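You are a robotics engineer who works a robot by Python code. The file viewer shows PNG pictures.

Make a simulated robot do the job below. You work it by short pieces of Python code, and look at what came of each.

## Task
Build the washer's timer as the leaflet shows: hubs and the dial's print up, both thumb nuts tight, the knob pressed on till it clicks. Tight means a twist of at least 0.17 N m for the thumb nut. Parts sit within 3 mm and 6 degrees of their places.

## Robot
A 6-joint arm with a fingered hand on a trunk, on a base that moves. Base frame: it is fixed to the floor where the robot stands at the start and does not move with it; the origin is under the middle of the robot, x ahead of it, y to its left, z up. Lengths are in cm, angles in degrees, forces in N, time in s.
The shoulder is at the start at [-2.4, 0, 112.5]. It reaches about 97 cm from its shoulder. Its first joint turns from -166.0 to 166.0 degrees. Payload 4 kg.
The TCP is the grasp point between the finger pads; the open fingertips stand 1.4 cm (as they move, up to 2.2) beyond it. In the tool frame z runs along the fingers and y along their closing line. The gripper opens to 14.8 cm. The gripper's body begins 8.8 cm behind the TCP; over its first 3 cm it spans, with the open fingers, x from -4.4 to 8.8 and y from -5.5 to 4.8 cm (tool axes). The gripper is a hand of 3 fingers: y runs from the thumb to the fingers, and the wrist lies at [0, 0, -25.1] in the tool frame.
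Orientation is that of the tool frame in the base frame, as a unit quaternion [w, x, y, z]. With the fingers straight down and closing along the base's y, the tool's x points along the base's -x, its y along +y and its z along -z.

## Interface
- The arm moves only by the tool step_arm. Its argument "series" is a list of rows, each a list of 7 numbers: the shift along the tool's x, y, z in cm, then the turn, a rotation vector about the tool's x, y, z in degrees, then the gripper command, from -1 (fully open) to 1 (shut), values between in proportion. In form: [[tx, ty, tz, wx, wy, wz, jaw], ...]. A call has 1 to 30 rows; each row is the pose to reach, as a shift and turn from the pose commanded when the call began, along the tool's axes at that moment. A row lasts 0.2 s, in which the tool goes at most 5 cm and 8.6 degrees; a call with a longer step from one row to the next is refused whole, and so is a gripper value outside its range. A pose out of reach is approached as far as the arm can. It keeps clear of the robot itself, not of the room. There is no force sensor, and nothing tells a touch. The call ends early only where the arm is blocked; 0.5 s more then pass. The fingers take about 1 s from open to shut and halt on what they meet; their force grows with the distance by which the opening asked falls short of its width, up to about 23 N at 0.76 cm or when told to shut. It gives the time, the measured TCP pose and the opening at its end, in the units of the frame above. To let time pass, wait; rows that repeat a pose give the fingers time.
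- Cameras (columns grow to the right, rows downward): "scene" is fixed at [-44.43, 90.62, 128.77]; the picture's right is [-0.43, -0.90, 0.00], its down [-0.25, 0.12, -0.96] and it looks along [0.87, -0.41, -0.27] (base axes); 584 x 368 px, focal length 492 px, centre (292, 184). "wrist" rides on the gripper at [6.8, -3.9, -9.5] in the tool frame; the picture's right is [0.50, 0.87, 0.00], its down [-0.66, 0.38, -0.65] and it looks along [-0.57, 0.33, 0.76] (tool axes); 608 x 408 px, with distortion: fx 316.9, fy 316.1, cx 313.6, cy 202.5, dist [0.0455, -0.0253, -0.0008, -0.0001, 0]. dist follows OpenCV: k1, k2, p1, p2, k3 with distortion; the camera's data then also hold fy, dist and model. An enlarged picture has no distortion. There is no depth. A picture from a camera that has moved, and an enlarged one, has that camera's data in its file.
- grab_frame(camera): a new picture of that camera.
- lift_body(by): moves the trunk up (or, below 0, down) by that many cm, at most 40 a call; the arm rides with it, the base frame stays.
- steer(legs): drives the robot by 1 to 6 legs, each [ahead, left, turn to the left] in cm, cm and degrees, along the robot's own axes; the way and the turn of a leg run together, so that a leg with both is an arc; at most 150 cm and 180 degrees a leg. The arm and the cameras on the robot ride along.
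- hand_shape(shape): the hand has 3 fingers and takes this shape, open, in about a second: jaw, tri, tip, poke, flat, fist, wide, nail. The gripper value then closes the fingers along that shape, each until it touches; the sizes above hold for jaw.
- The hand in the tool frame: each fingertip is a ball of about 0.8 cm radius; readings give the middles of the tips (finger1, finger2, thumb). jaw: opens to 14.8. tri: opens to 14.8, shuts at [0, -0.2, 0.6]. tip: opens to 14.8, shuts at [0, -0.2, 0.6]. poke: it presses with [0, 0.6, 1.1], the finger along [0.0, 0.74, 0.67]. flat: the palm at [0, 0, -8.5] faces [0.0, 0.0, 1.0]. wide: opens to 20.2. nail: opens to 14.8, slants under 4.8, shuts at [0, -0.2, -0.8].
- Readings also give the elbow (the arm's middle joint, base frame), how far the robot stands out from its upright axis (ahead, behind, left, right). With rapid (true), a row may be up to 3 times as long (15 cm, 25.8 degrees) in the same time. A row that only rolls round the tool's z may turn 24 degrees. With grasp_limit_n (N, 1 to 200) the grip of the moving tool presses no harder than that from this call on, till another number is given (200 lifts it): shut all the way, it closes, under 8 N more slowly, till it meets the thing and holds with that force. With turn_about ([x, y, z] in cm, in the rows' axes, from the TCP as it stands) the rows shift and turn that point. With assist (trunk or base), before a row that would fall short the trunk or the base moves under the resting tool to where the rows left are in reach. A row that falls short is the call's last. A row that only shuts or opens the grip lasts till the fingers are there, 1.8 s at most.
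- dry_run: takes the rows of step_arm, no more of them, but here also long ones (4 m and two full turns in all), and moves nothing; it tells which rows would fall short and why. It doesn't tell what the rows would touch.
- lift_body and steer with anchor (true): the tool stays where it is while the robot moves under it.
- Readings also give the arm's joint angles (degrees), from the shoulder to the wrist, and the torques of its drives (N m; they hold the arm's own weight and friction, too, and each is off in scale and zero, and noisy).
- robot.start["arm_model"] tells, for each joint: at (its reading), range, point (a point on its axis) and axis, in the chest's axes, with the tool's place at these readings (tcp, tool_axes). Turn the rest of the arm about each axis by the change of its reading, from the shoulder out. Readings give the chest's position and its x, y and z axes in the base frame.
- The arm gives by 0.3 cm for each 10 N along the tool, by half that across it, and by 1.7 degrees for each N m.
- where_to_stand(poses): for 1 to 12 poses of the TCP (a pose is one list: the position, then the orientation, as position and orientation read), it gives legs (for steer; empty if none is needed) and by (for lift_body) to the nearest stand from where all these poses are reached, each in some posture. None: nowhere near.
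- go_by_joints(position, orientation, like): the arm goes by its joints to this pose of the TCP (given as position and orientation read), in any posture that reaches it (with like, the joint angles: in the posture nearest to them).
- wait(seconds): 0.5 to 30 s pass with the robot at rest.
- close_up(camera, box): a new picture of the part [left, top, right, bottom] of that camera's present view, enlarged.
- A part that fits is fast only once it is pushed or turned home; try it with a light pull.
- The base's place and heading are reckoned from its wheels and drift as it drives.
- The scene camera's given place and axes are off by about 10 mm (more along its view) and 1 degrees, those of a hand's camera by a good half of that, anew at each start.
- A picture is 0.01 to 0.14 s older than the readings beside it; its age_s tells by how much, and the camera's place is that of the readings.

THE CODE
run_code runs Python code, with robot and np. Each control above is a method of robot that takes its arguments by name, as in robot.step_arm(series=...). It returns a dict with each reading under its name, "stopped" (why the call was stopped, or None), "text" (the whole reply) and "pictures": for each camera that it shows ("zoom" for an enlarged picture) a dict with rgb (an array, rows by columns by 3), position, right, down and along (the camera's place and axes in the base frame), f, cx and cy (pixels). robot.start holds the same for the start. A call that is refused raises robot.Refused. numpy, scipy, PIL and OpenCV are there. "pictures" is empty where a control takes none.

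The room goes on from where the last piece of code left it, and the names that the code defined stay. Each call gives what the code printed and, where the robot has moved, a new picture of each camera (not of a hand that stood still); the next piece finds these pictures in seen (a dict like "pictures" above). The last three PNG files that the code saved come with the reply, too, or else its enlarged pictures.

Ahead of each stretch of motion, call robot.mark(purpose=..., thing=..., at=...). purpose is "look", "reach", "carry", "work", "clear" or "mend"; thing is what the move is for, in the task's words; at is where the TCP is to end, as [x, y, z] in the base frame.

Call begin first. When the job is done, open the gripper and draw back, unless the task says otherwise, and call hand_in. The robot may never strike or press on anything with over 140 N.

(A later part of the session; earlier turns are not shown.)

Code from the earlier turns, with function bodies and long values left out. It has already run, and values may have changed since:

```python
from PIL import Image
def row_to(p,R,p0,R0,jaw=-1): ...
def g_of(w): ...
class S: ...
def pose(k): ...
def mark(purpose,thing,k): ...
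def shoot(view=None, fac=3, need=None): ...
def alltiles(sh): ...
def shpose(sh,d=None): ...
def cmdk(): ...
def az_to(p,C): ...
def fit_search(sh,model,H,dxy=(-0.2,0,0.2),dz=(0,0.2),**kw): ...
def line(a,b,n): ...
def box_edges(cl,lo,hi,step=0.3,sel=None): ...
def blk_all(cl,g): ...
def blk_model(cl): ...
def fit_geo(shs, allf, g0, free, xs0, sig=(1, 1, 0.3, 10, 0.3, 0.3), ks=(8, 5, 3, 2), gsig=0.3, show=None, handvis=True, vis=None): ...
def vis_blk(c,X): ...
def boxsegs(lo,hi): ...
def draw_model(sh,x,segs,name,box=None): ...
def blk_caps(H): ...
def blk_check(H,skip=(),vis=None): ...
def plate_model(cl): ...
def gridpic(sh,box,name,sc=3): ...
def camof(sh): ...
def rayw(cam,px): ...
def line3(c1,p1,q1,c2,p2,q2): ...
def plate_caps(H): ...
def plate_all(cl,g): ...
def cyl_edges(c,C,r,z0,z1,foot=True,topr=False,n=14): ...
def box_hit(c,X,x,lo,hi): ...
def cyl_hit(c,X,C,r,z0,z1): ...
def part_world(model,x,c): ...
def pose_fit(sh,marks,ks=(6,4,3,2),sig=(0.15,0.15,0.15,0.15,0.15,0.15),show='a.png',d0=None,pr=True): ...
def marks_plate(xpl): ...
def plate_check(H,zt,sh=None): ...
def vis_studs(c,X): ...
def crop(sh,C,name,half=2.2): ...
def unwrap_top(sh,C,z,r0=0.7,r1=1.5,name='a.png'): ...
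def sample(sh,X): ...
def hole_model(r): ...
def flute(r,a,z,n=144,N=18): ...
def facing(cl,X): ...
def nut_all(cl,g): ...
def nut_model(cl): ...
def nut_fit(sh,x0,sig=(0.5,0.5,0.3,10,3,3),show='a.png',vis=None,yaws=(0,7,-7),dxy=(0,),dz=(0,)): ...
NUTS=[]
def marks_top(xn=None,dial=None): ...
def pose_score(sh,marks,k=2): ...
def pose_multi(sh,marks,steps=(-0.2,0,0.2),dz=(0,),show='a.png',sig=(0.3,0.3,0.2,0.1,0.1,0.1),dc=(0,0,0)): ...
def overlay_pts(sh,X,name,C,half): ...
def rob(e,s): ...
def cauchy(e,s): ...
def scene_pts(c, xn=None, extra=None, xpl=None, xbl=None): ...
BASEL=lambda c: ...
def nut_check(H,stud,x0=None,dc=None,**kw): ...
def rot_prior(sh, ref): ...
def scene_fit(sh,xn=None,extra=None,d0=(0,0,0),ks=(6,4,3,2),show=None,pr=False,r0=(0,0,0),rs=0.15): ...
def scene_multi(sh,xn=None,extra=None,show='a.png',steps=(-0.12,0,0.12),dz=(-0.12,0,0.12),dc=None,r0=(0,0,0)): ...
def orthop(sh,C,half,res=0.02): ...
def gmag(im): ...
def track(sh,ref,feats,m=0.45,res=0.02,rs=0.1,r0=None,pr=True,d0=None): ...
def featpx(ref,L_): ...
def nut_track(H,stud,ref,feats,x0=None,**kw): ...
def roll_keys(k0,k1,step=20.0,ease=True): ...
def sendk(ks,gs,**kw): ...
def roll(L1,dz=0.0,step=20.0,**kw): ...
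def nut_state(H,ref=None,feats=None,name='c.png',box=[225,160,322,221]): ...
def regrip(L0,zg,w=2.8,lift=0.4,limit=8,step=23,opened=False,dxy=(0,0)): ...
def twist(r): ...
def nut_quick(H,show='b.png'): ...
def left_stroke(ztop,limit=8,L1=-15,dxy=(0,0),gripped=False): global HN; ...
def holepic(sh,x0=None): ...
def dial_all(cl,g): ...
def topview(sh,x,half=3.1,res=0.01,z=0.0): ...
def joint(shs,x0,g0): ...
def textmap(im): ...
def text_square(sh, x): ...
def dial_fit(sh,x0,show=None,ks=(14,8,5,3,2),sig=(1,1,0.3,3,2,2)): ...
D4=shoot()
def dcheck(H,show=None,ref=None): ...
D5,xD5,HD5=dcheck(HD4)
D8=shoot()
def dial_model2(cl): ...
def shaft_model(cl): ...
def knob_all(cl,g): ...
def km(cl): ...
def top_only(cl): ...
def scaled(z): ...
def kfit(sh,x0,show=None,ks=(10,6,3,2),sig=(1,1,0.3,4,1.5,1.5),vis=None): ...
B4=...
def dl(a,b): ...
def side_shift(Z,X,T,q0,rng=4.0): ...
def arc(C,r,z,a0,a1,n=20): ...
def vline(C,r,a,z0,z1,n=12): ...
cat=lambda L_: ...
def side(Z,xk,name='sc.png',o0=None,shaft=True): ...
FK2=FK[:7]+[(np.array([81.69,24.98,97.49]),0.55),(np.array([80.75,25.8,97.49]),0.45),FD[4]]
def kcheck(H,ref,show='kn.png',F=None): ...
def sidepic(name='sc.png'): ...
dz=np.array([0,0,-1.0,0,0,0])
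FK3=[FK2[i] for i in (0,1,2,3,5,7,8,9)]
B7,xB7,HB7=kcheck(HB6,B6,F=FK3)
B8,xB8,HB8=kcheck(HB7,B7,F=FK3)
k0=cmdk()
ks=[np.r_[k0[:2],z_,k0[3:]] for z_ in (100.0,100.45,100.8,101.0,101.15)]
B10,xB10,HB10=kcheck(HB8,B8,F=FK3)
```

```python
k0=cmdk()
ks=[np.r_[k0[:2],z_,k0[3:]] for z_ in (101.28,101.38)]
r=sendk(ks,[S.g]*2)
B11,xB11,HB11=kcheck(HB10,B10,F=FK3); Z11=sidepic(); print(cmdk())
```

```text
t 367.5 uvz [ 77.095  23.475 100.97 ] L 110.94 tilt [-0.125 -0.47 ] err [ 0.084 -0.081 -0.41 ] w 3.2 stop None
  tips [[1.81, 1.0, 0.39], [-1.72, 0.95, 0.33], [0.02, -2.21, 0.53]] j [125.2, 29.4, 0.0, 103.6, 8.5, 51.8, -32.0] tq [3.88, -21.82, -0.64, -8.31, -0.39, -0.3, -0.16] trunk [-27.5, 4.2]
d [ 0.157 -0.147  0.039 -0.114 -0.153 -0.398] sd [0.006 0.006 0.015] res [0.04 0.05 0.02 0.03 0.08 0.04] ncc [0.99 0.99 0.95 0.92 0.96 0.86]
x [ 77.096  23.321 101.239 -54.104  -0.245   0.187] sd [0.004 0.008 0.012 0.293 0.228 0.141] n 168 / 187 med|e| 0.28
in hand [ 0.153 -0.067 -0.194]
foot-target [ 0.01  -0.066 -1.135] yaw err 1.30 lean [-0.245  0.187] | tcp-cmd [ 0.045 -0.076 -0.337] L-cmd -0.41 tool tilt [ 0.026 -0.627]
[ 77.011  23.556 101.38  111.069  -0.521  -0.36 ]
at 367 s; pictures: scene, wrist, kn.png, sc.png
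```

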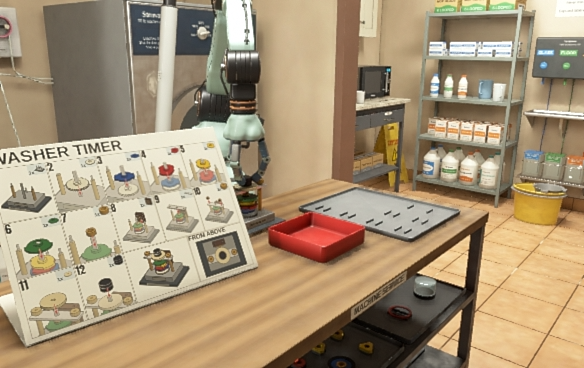

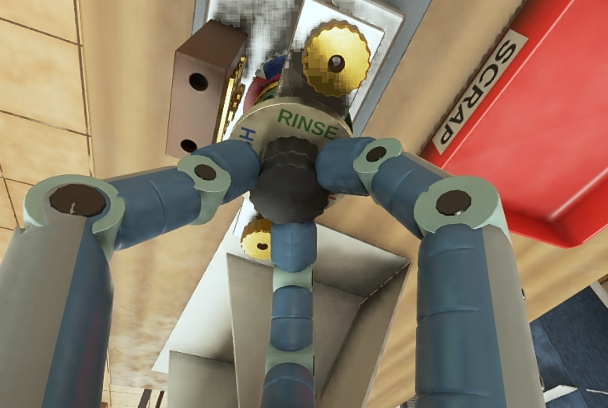

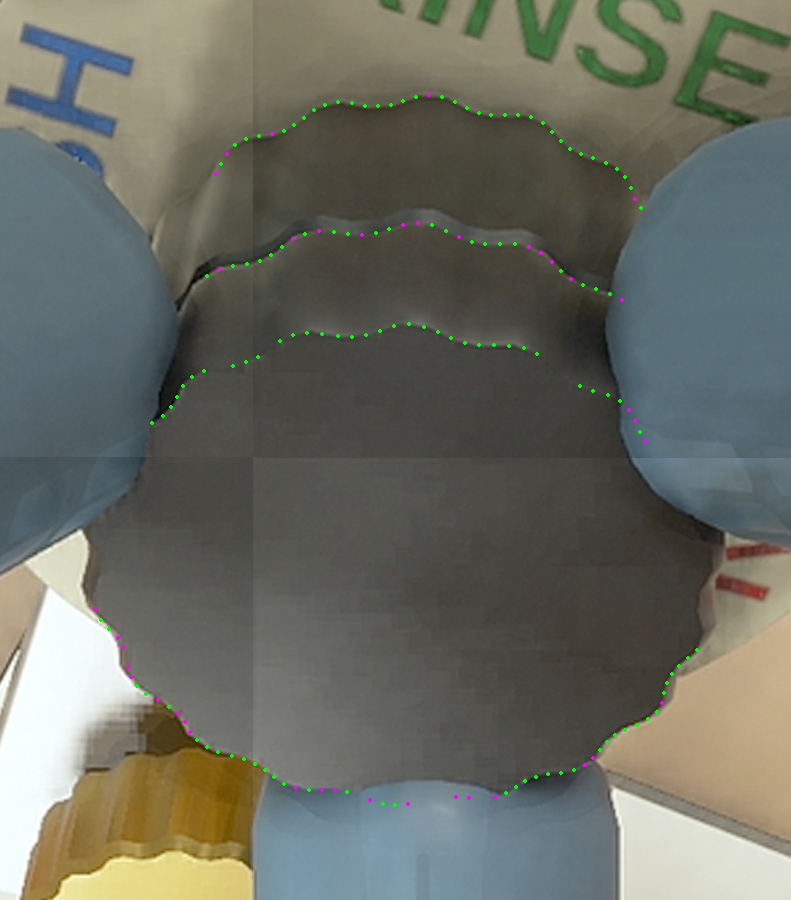

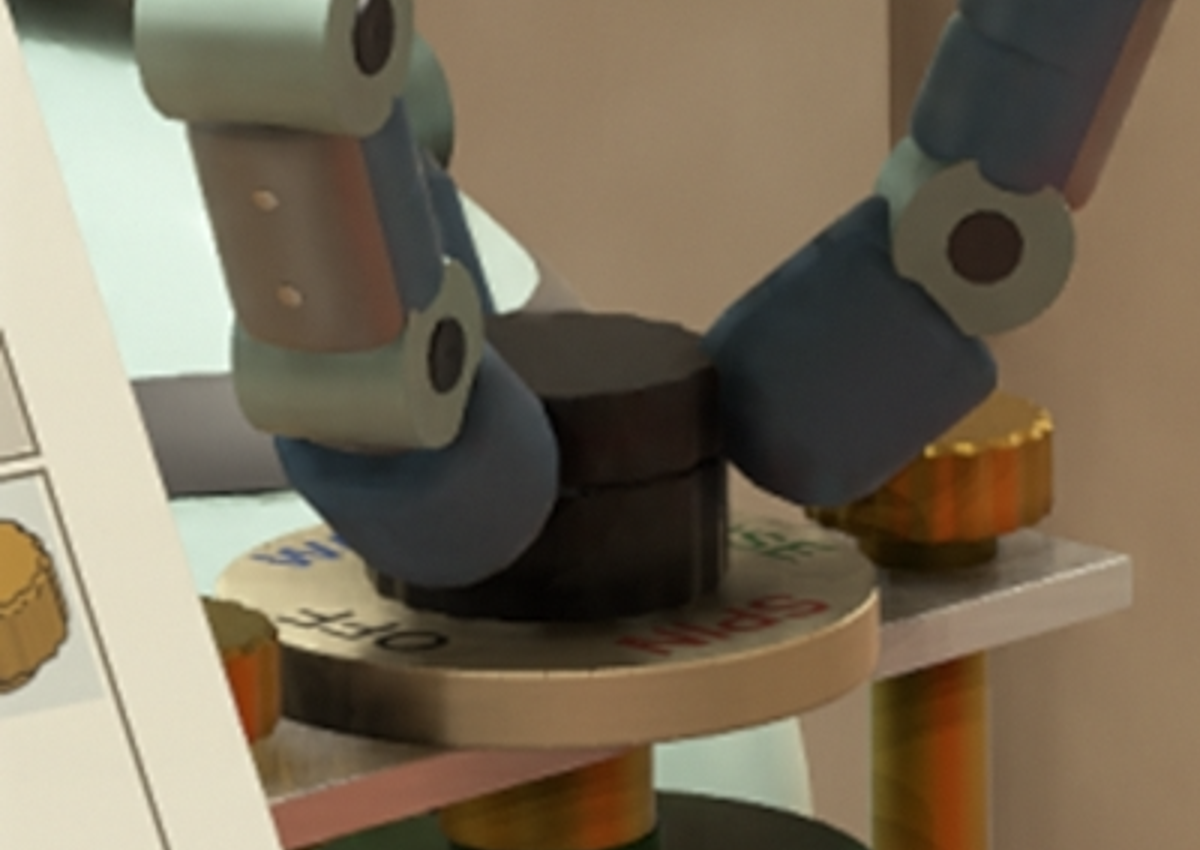

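```python
k0=cmdk(); ke=np.array([77.5,12.0,111.0,100.0,0,0])
mark('clear','knob',ke)
kn=np.r_[k0[:2],101.05,k0[3:]]
pre=[kn,kn,kn+[0,0,0.1,0,0,0],kn+[0,0,0.9,0,0,0],kn+[0,0,2.4,0,0,0]]; pg=[g_of(w) for w in (2.6,3.6,4.6,5.2,5.6)]
P=np.array([pre[-1],[77.1,22.3,105.8,109.5,-0.3,-0.2],[77.2,19.8,108.0,107,-0.1,-0.1],[77.3,16.8,109.7,104,0,0],[77.4,14.0,110.6,101.7,0,0],[77.5,12.5,111.0,100.4,0,0],ke])
ks=pre+list(P[1:]); gs=pg+[g_of(w) for w in (6.5,8.0,10.0,12.0,13.8,14.8)]
res=robot.dry_run(series=[[float(x) for x in row_to(*pose(k),S.p,S.R,g)] for k,g in zip(ks,gs)]); print(res['text'])
if 'every row is in reach' in res['text']:
    r=sendk(ks,gs)
    E1=shoot(); alltiles(E1); E1['d']=np.r_[(S.p-shpose(E1,np.zeros(6))[0])*0.5,0,0,0]
    crop(E1,(78,23.4,97),'fin.png',9)
    Z=robot.close_up(camera='scene',box=[215,165,315,228])['pictures']['zoom']; Image.fromarray(Z['rgb']).resize((1168,736),Image.BICUBIC).save('sc.png')
```

```text
every row is in reach
fingertips at the last pose, as now bent (base frame): [[68.7, 41.0, 110.7], [68.7, 44.4, 110.7], [71.8, 42.8, 110.6]]
t 370.7 uvz [ 77.684  11.974 111.12 ] L 99.82 tilt [ 0.247 -0.265] err [ 0.184 -0.026  0.12 ] w 13.99 stop None
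  tips [[7.12, 4.15, 0.57], [-7.1, 4.08, 0.61], [0.01, -8.15, 0.57]] j [114.6, 13.2, 0.0, 107.2, 8.0, 63.2, -8.6] tq [2.14, -13.32, -0.68, -6.49, 0.18, 0.19, -0.13] trunk [-27.5, 4.2]
at 371 s; pictures: scene, wrist, fin.png, sc.png
```

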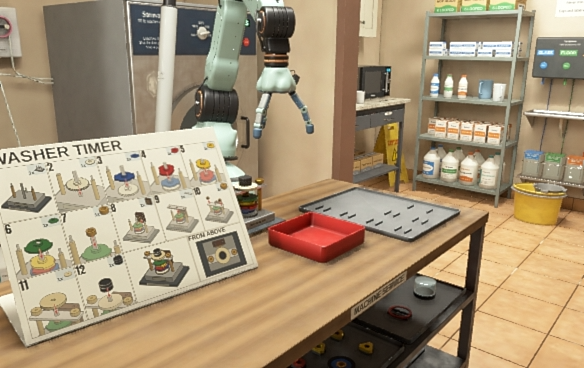

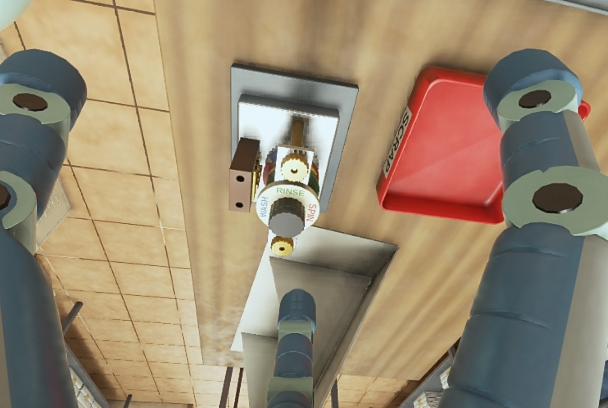

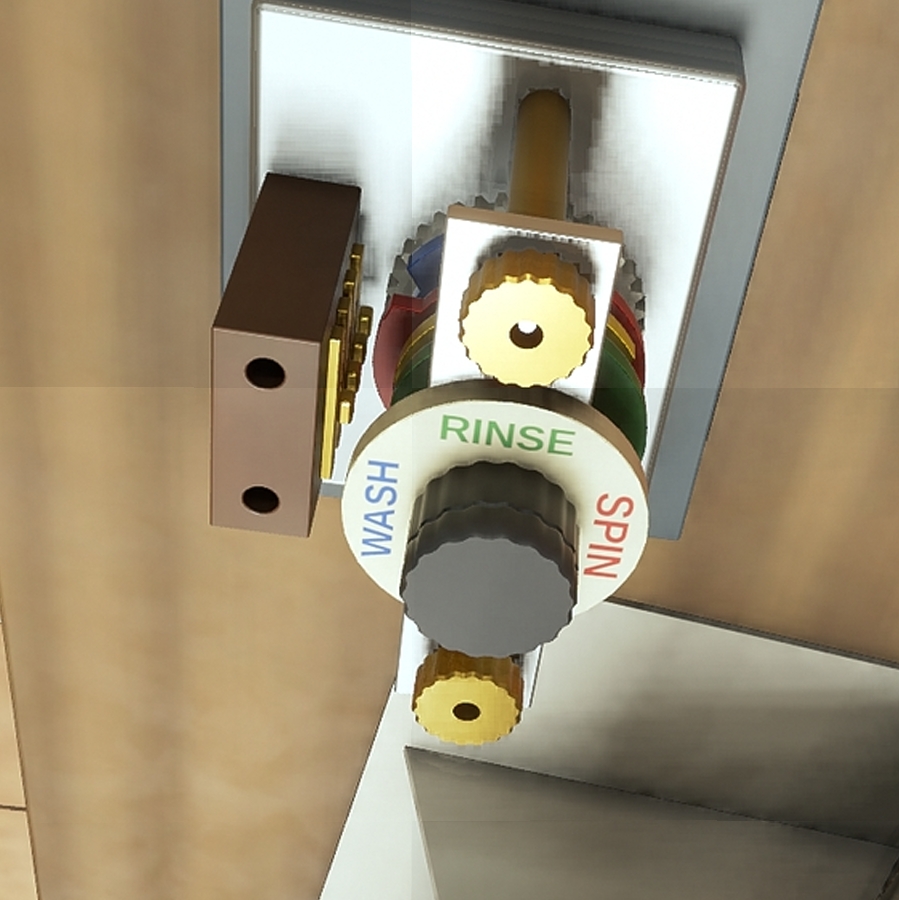

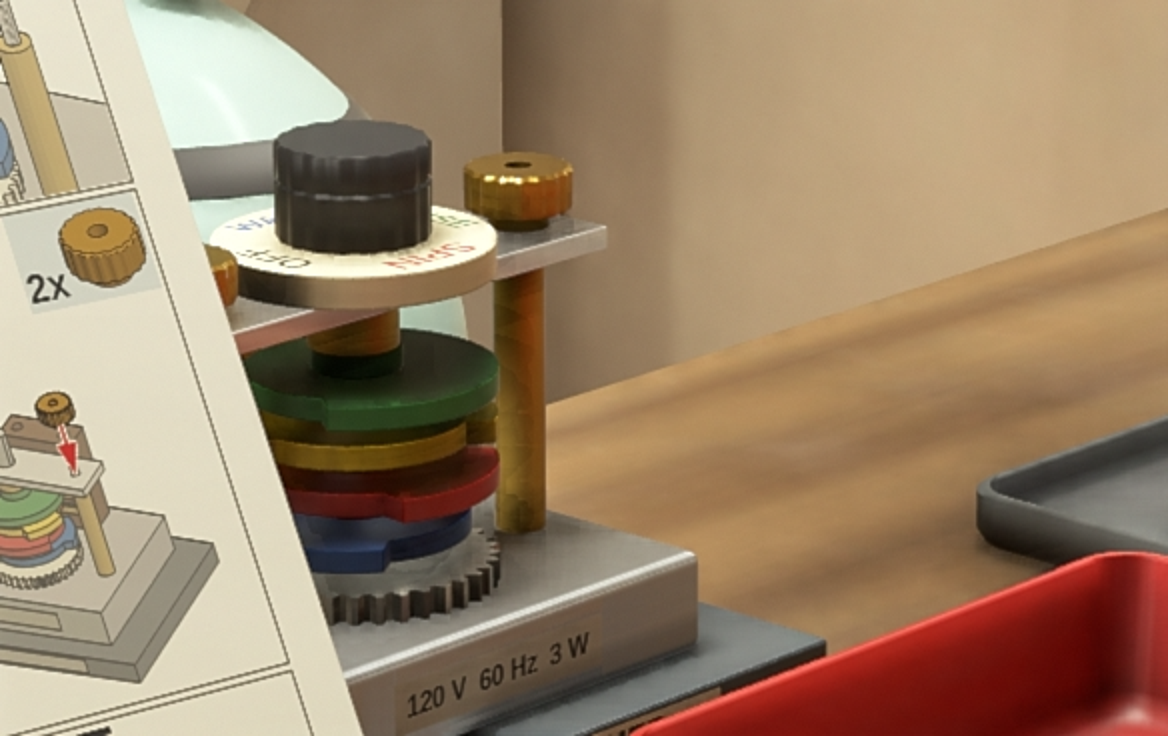

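```python
track(E1,B4,[FK2[i] for i in (0,1,2,3,4,5,6,7,8,9)],d0=np.r_[E1['d'][:3],0,0,-0.2],rs=0.3,m=0.6)
xE=kfit(E1,xB11,None,ks=(5,3,2),sig=(1,1,0.3,2,1,1))
def phase(sh,q,a0,a1):
    im=unwrap_top(sh,q,q[2],1.0,1.22).astype(float); a=np.linspace(0,2*np.pi,1440); m=((np.degrees(a)-a0)%360<(a1-a0))
    p=(im[...,0]-im[...,2]).mean(0); out=[]
    for N in range(14,25):
        c=((p[m]-p[m].mean())*np.hanning(m.sum())*np.exp(-1j*N*a[m])).sum(); out.append((abs(c),N,np.degrees(-np.angle(c))/N%(360/N)))
    return max(out)
rows=[]
for q,shs in ((NUTS[0],(D4,D8,B4,E1)),(NUTS[1],(D5,D8,B7,E1))):
    rows.append(np.hstack([np.clip(topview(sh,np.r_[q,0,0,0],half=1.4,res=0.008),0,255).astype(np.uint8) for sh in shs]))
Image.fromarray(np.vstack(rows)).save('nuts.png')
Z=robot.close_up(camera='scene',box=[260,165,470,297])['pictures']['zoom']; Image.fromarray(Z['rgb']).resize((1168,736),Image.BICUBIC).save('sc.png')
```

```text
d [-0.155  0.094 -0.28   0.567 -0.07  -0.632] sd [0.044 0.044 0.05 ] res [0.17 0.16 0.15 0.13 0.03 0.15 0.05 0.09 0.41] ncc [0.95 0.67 0.61 0.51 0.95 0.94 0.96 0.96 0.53]
x [ 77.079  23.335 101.165 -54.294  -0.194  -0.902] sd [0.005 0.038 0.041 0.505 0.301 0.22 ] n 196 / 196 med|e| 0.20
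at 371 s; pictures: nuts.png, sc.png
```

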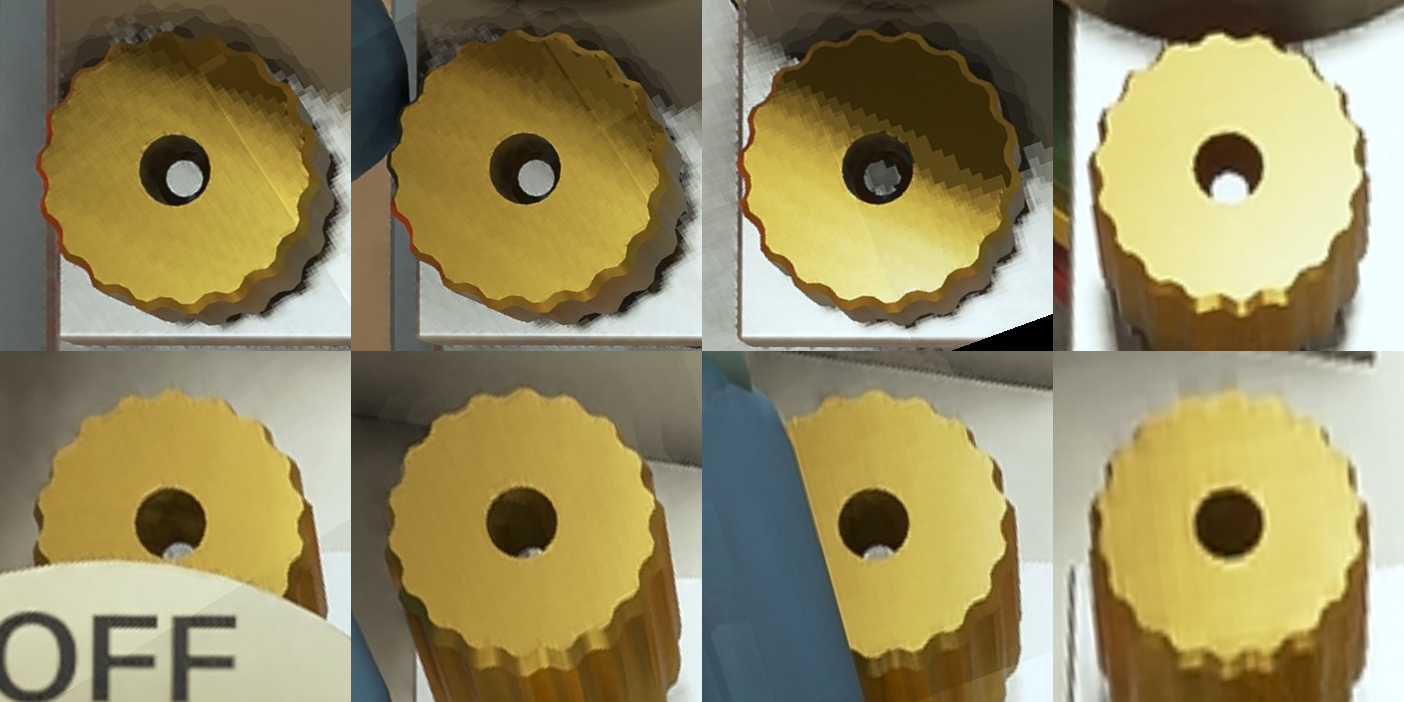

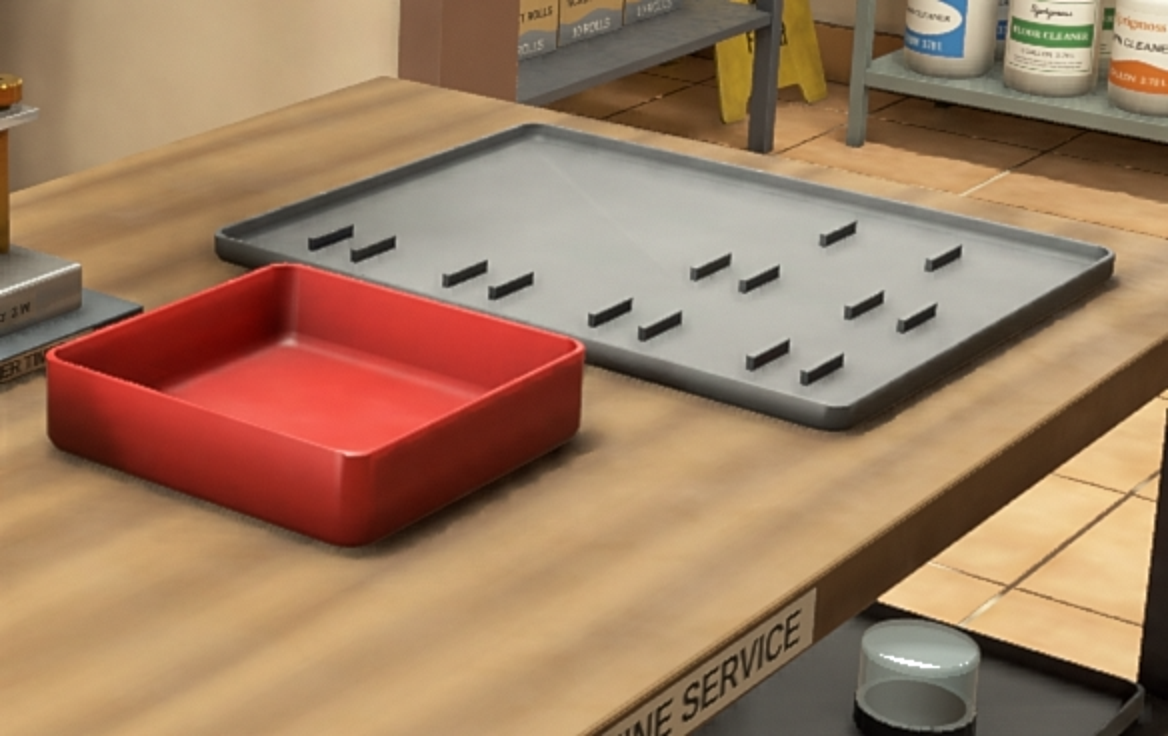

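Request:
hand_in()

```text
Handed in.
```

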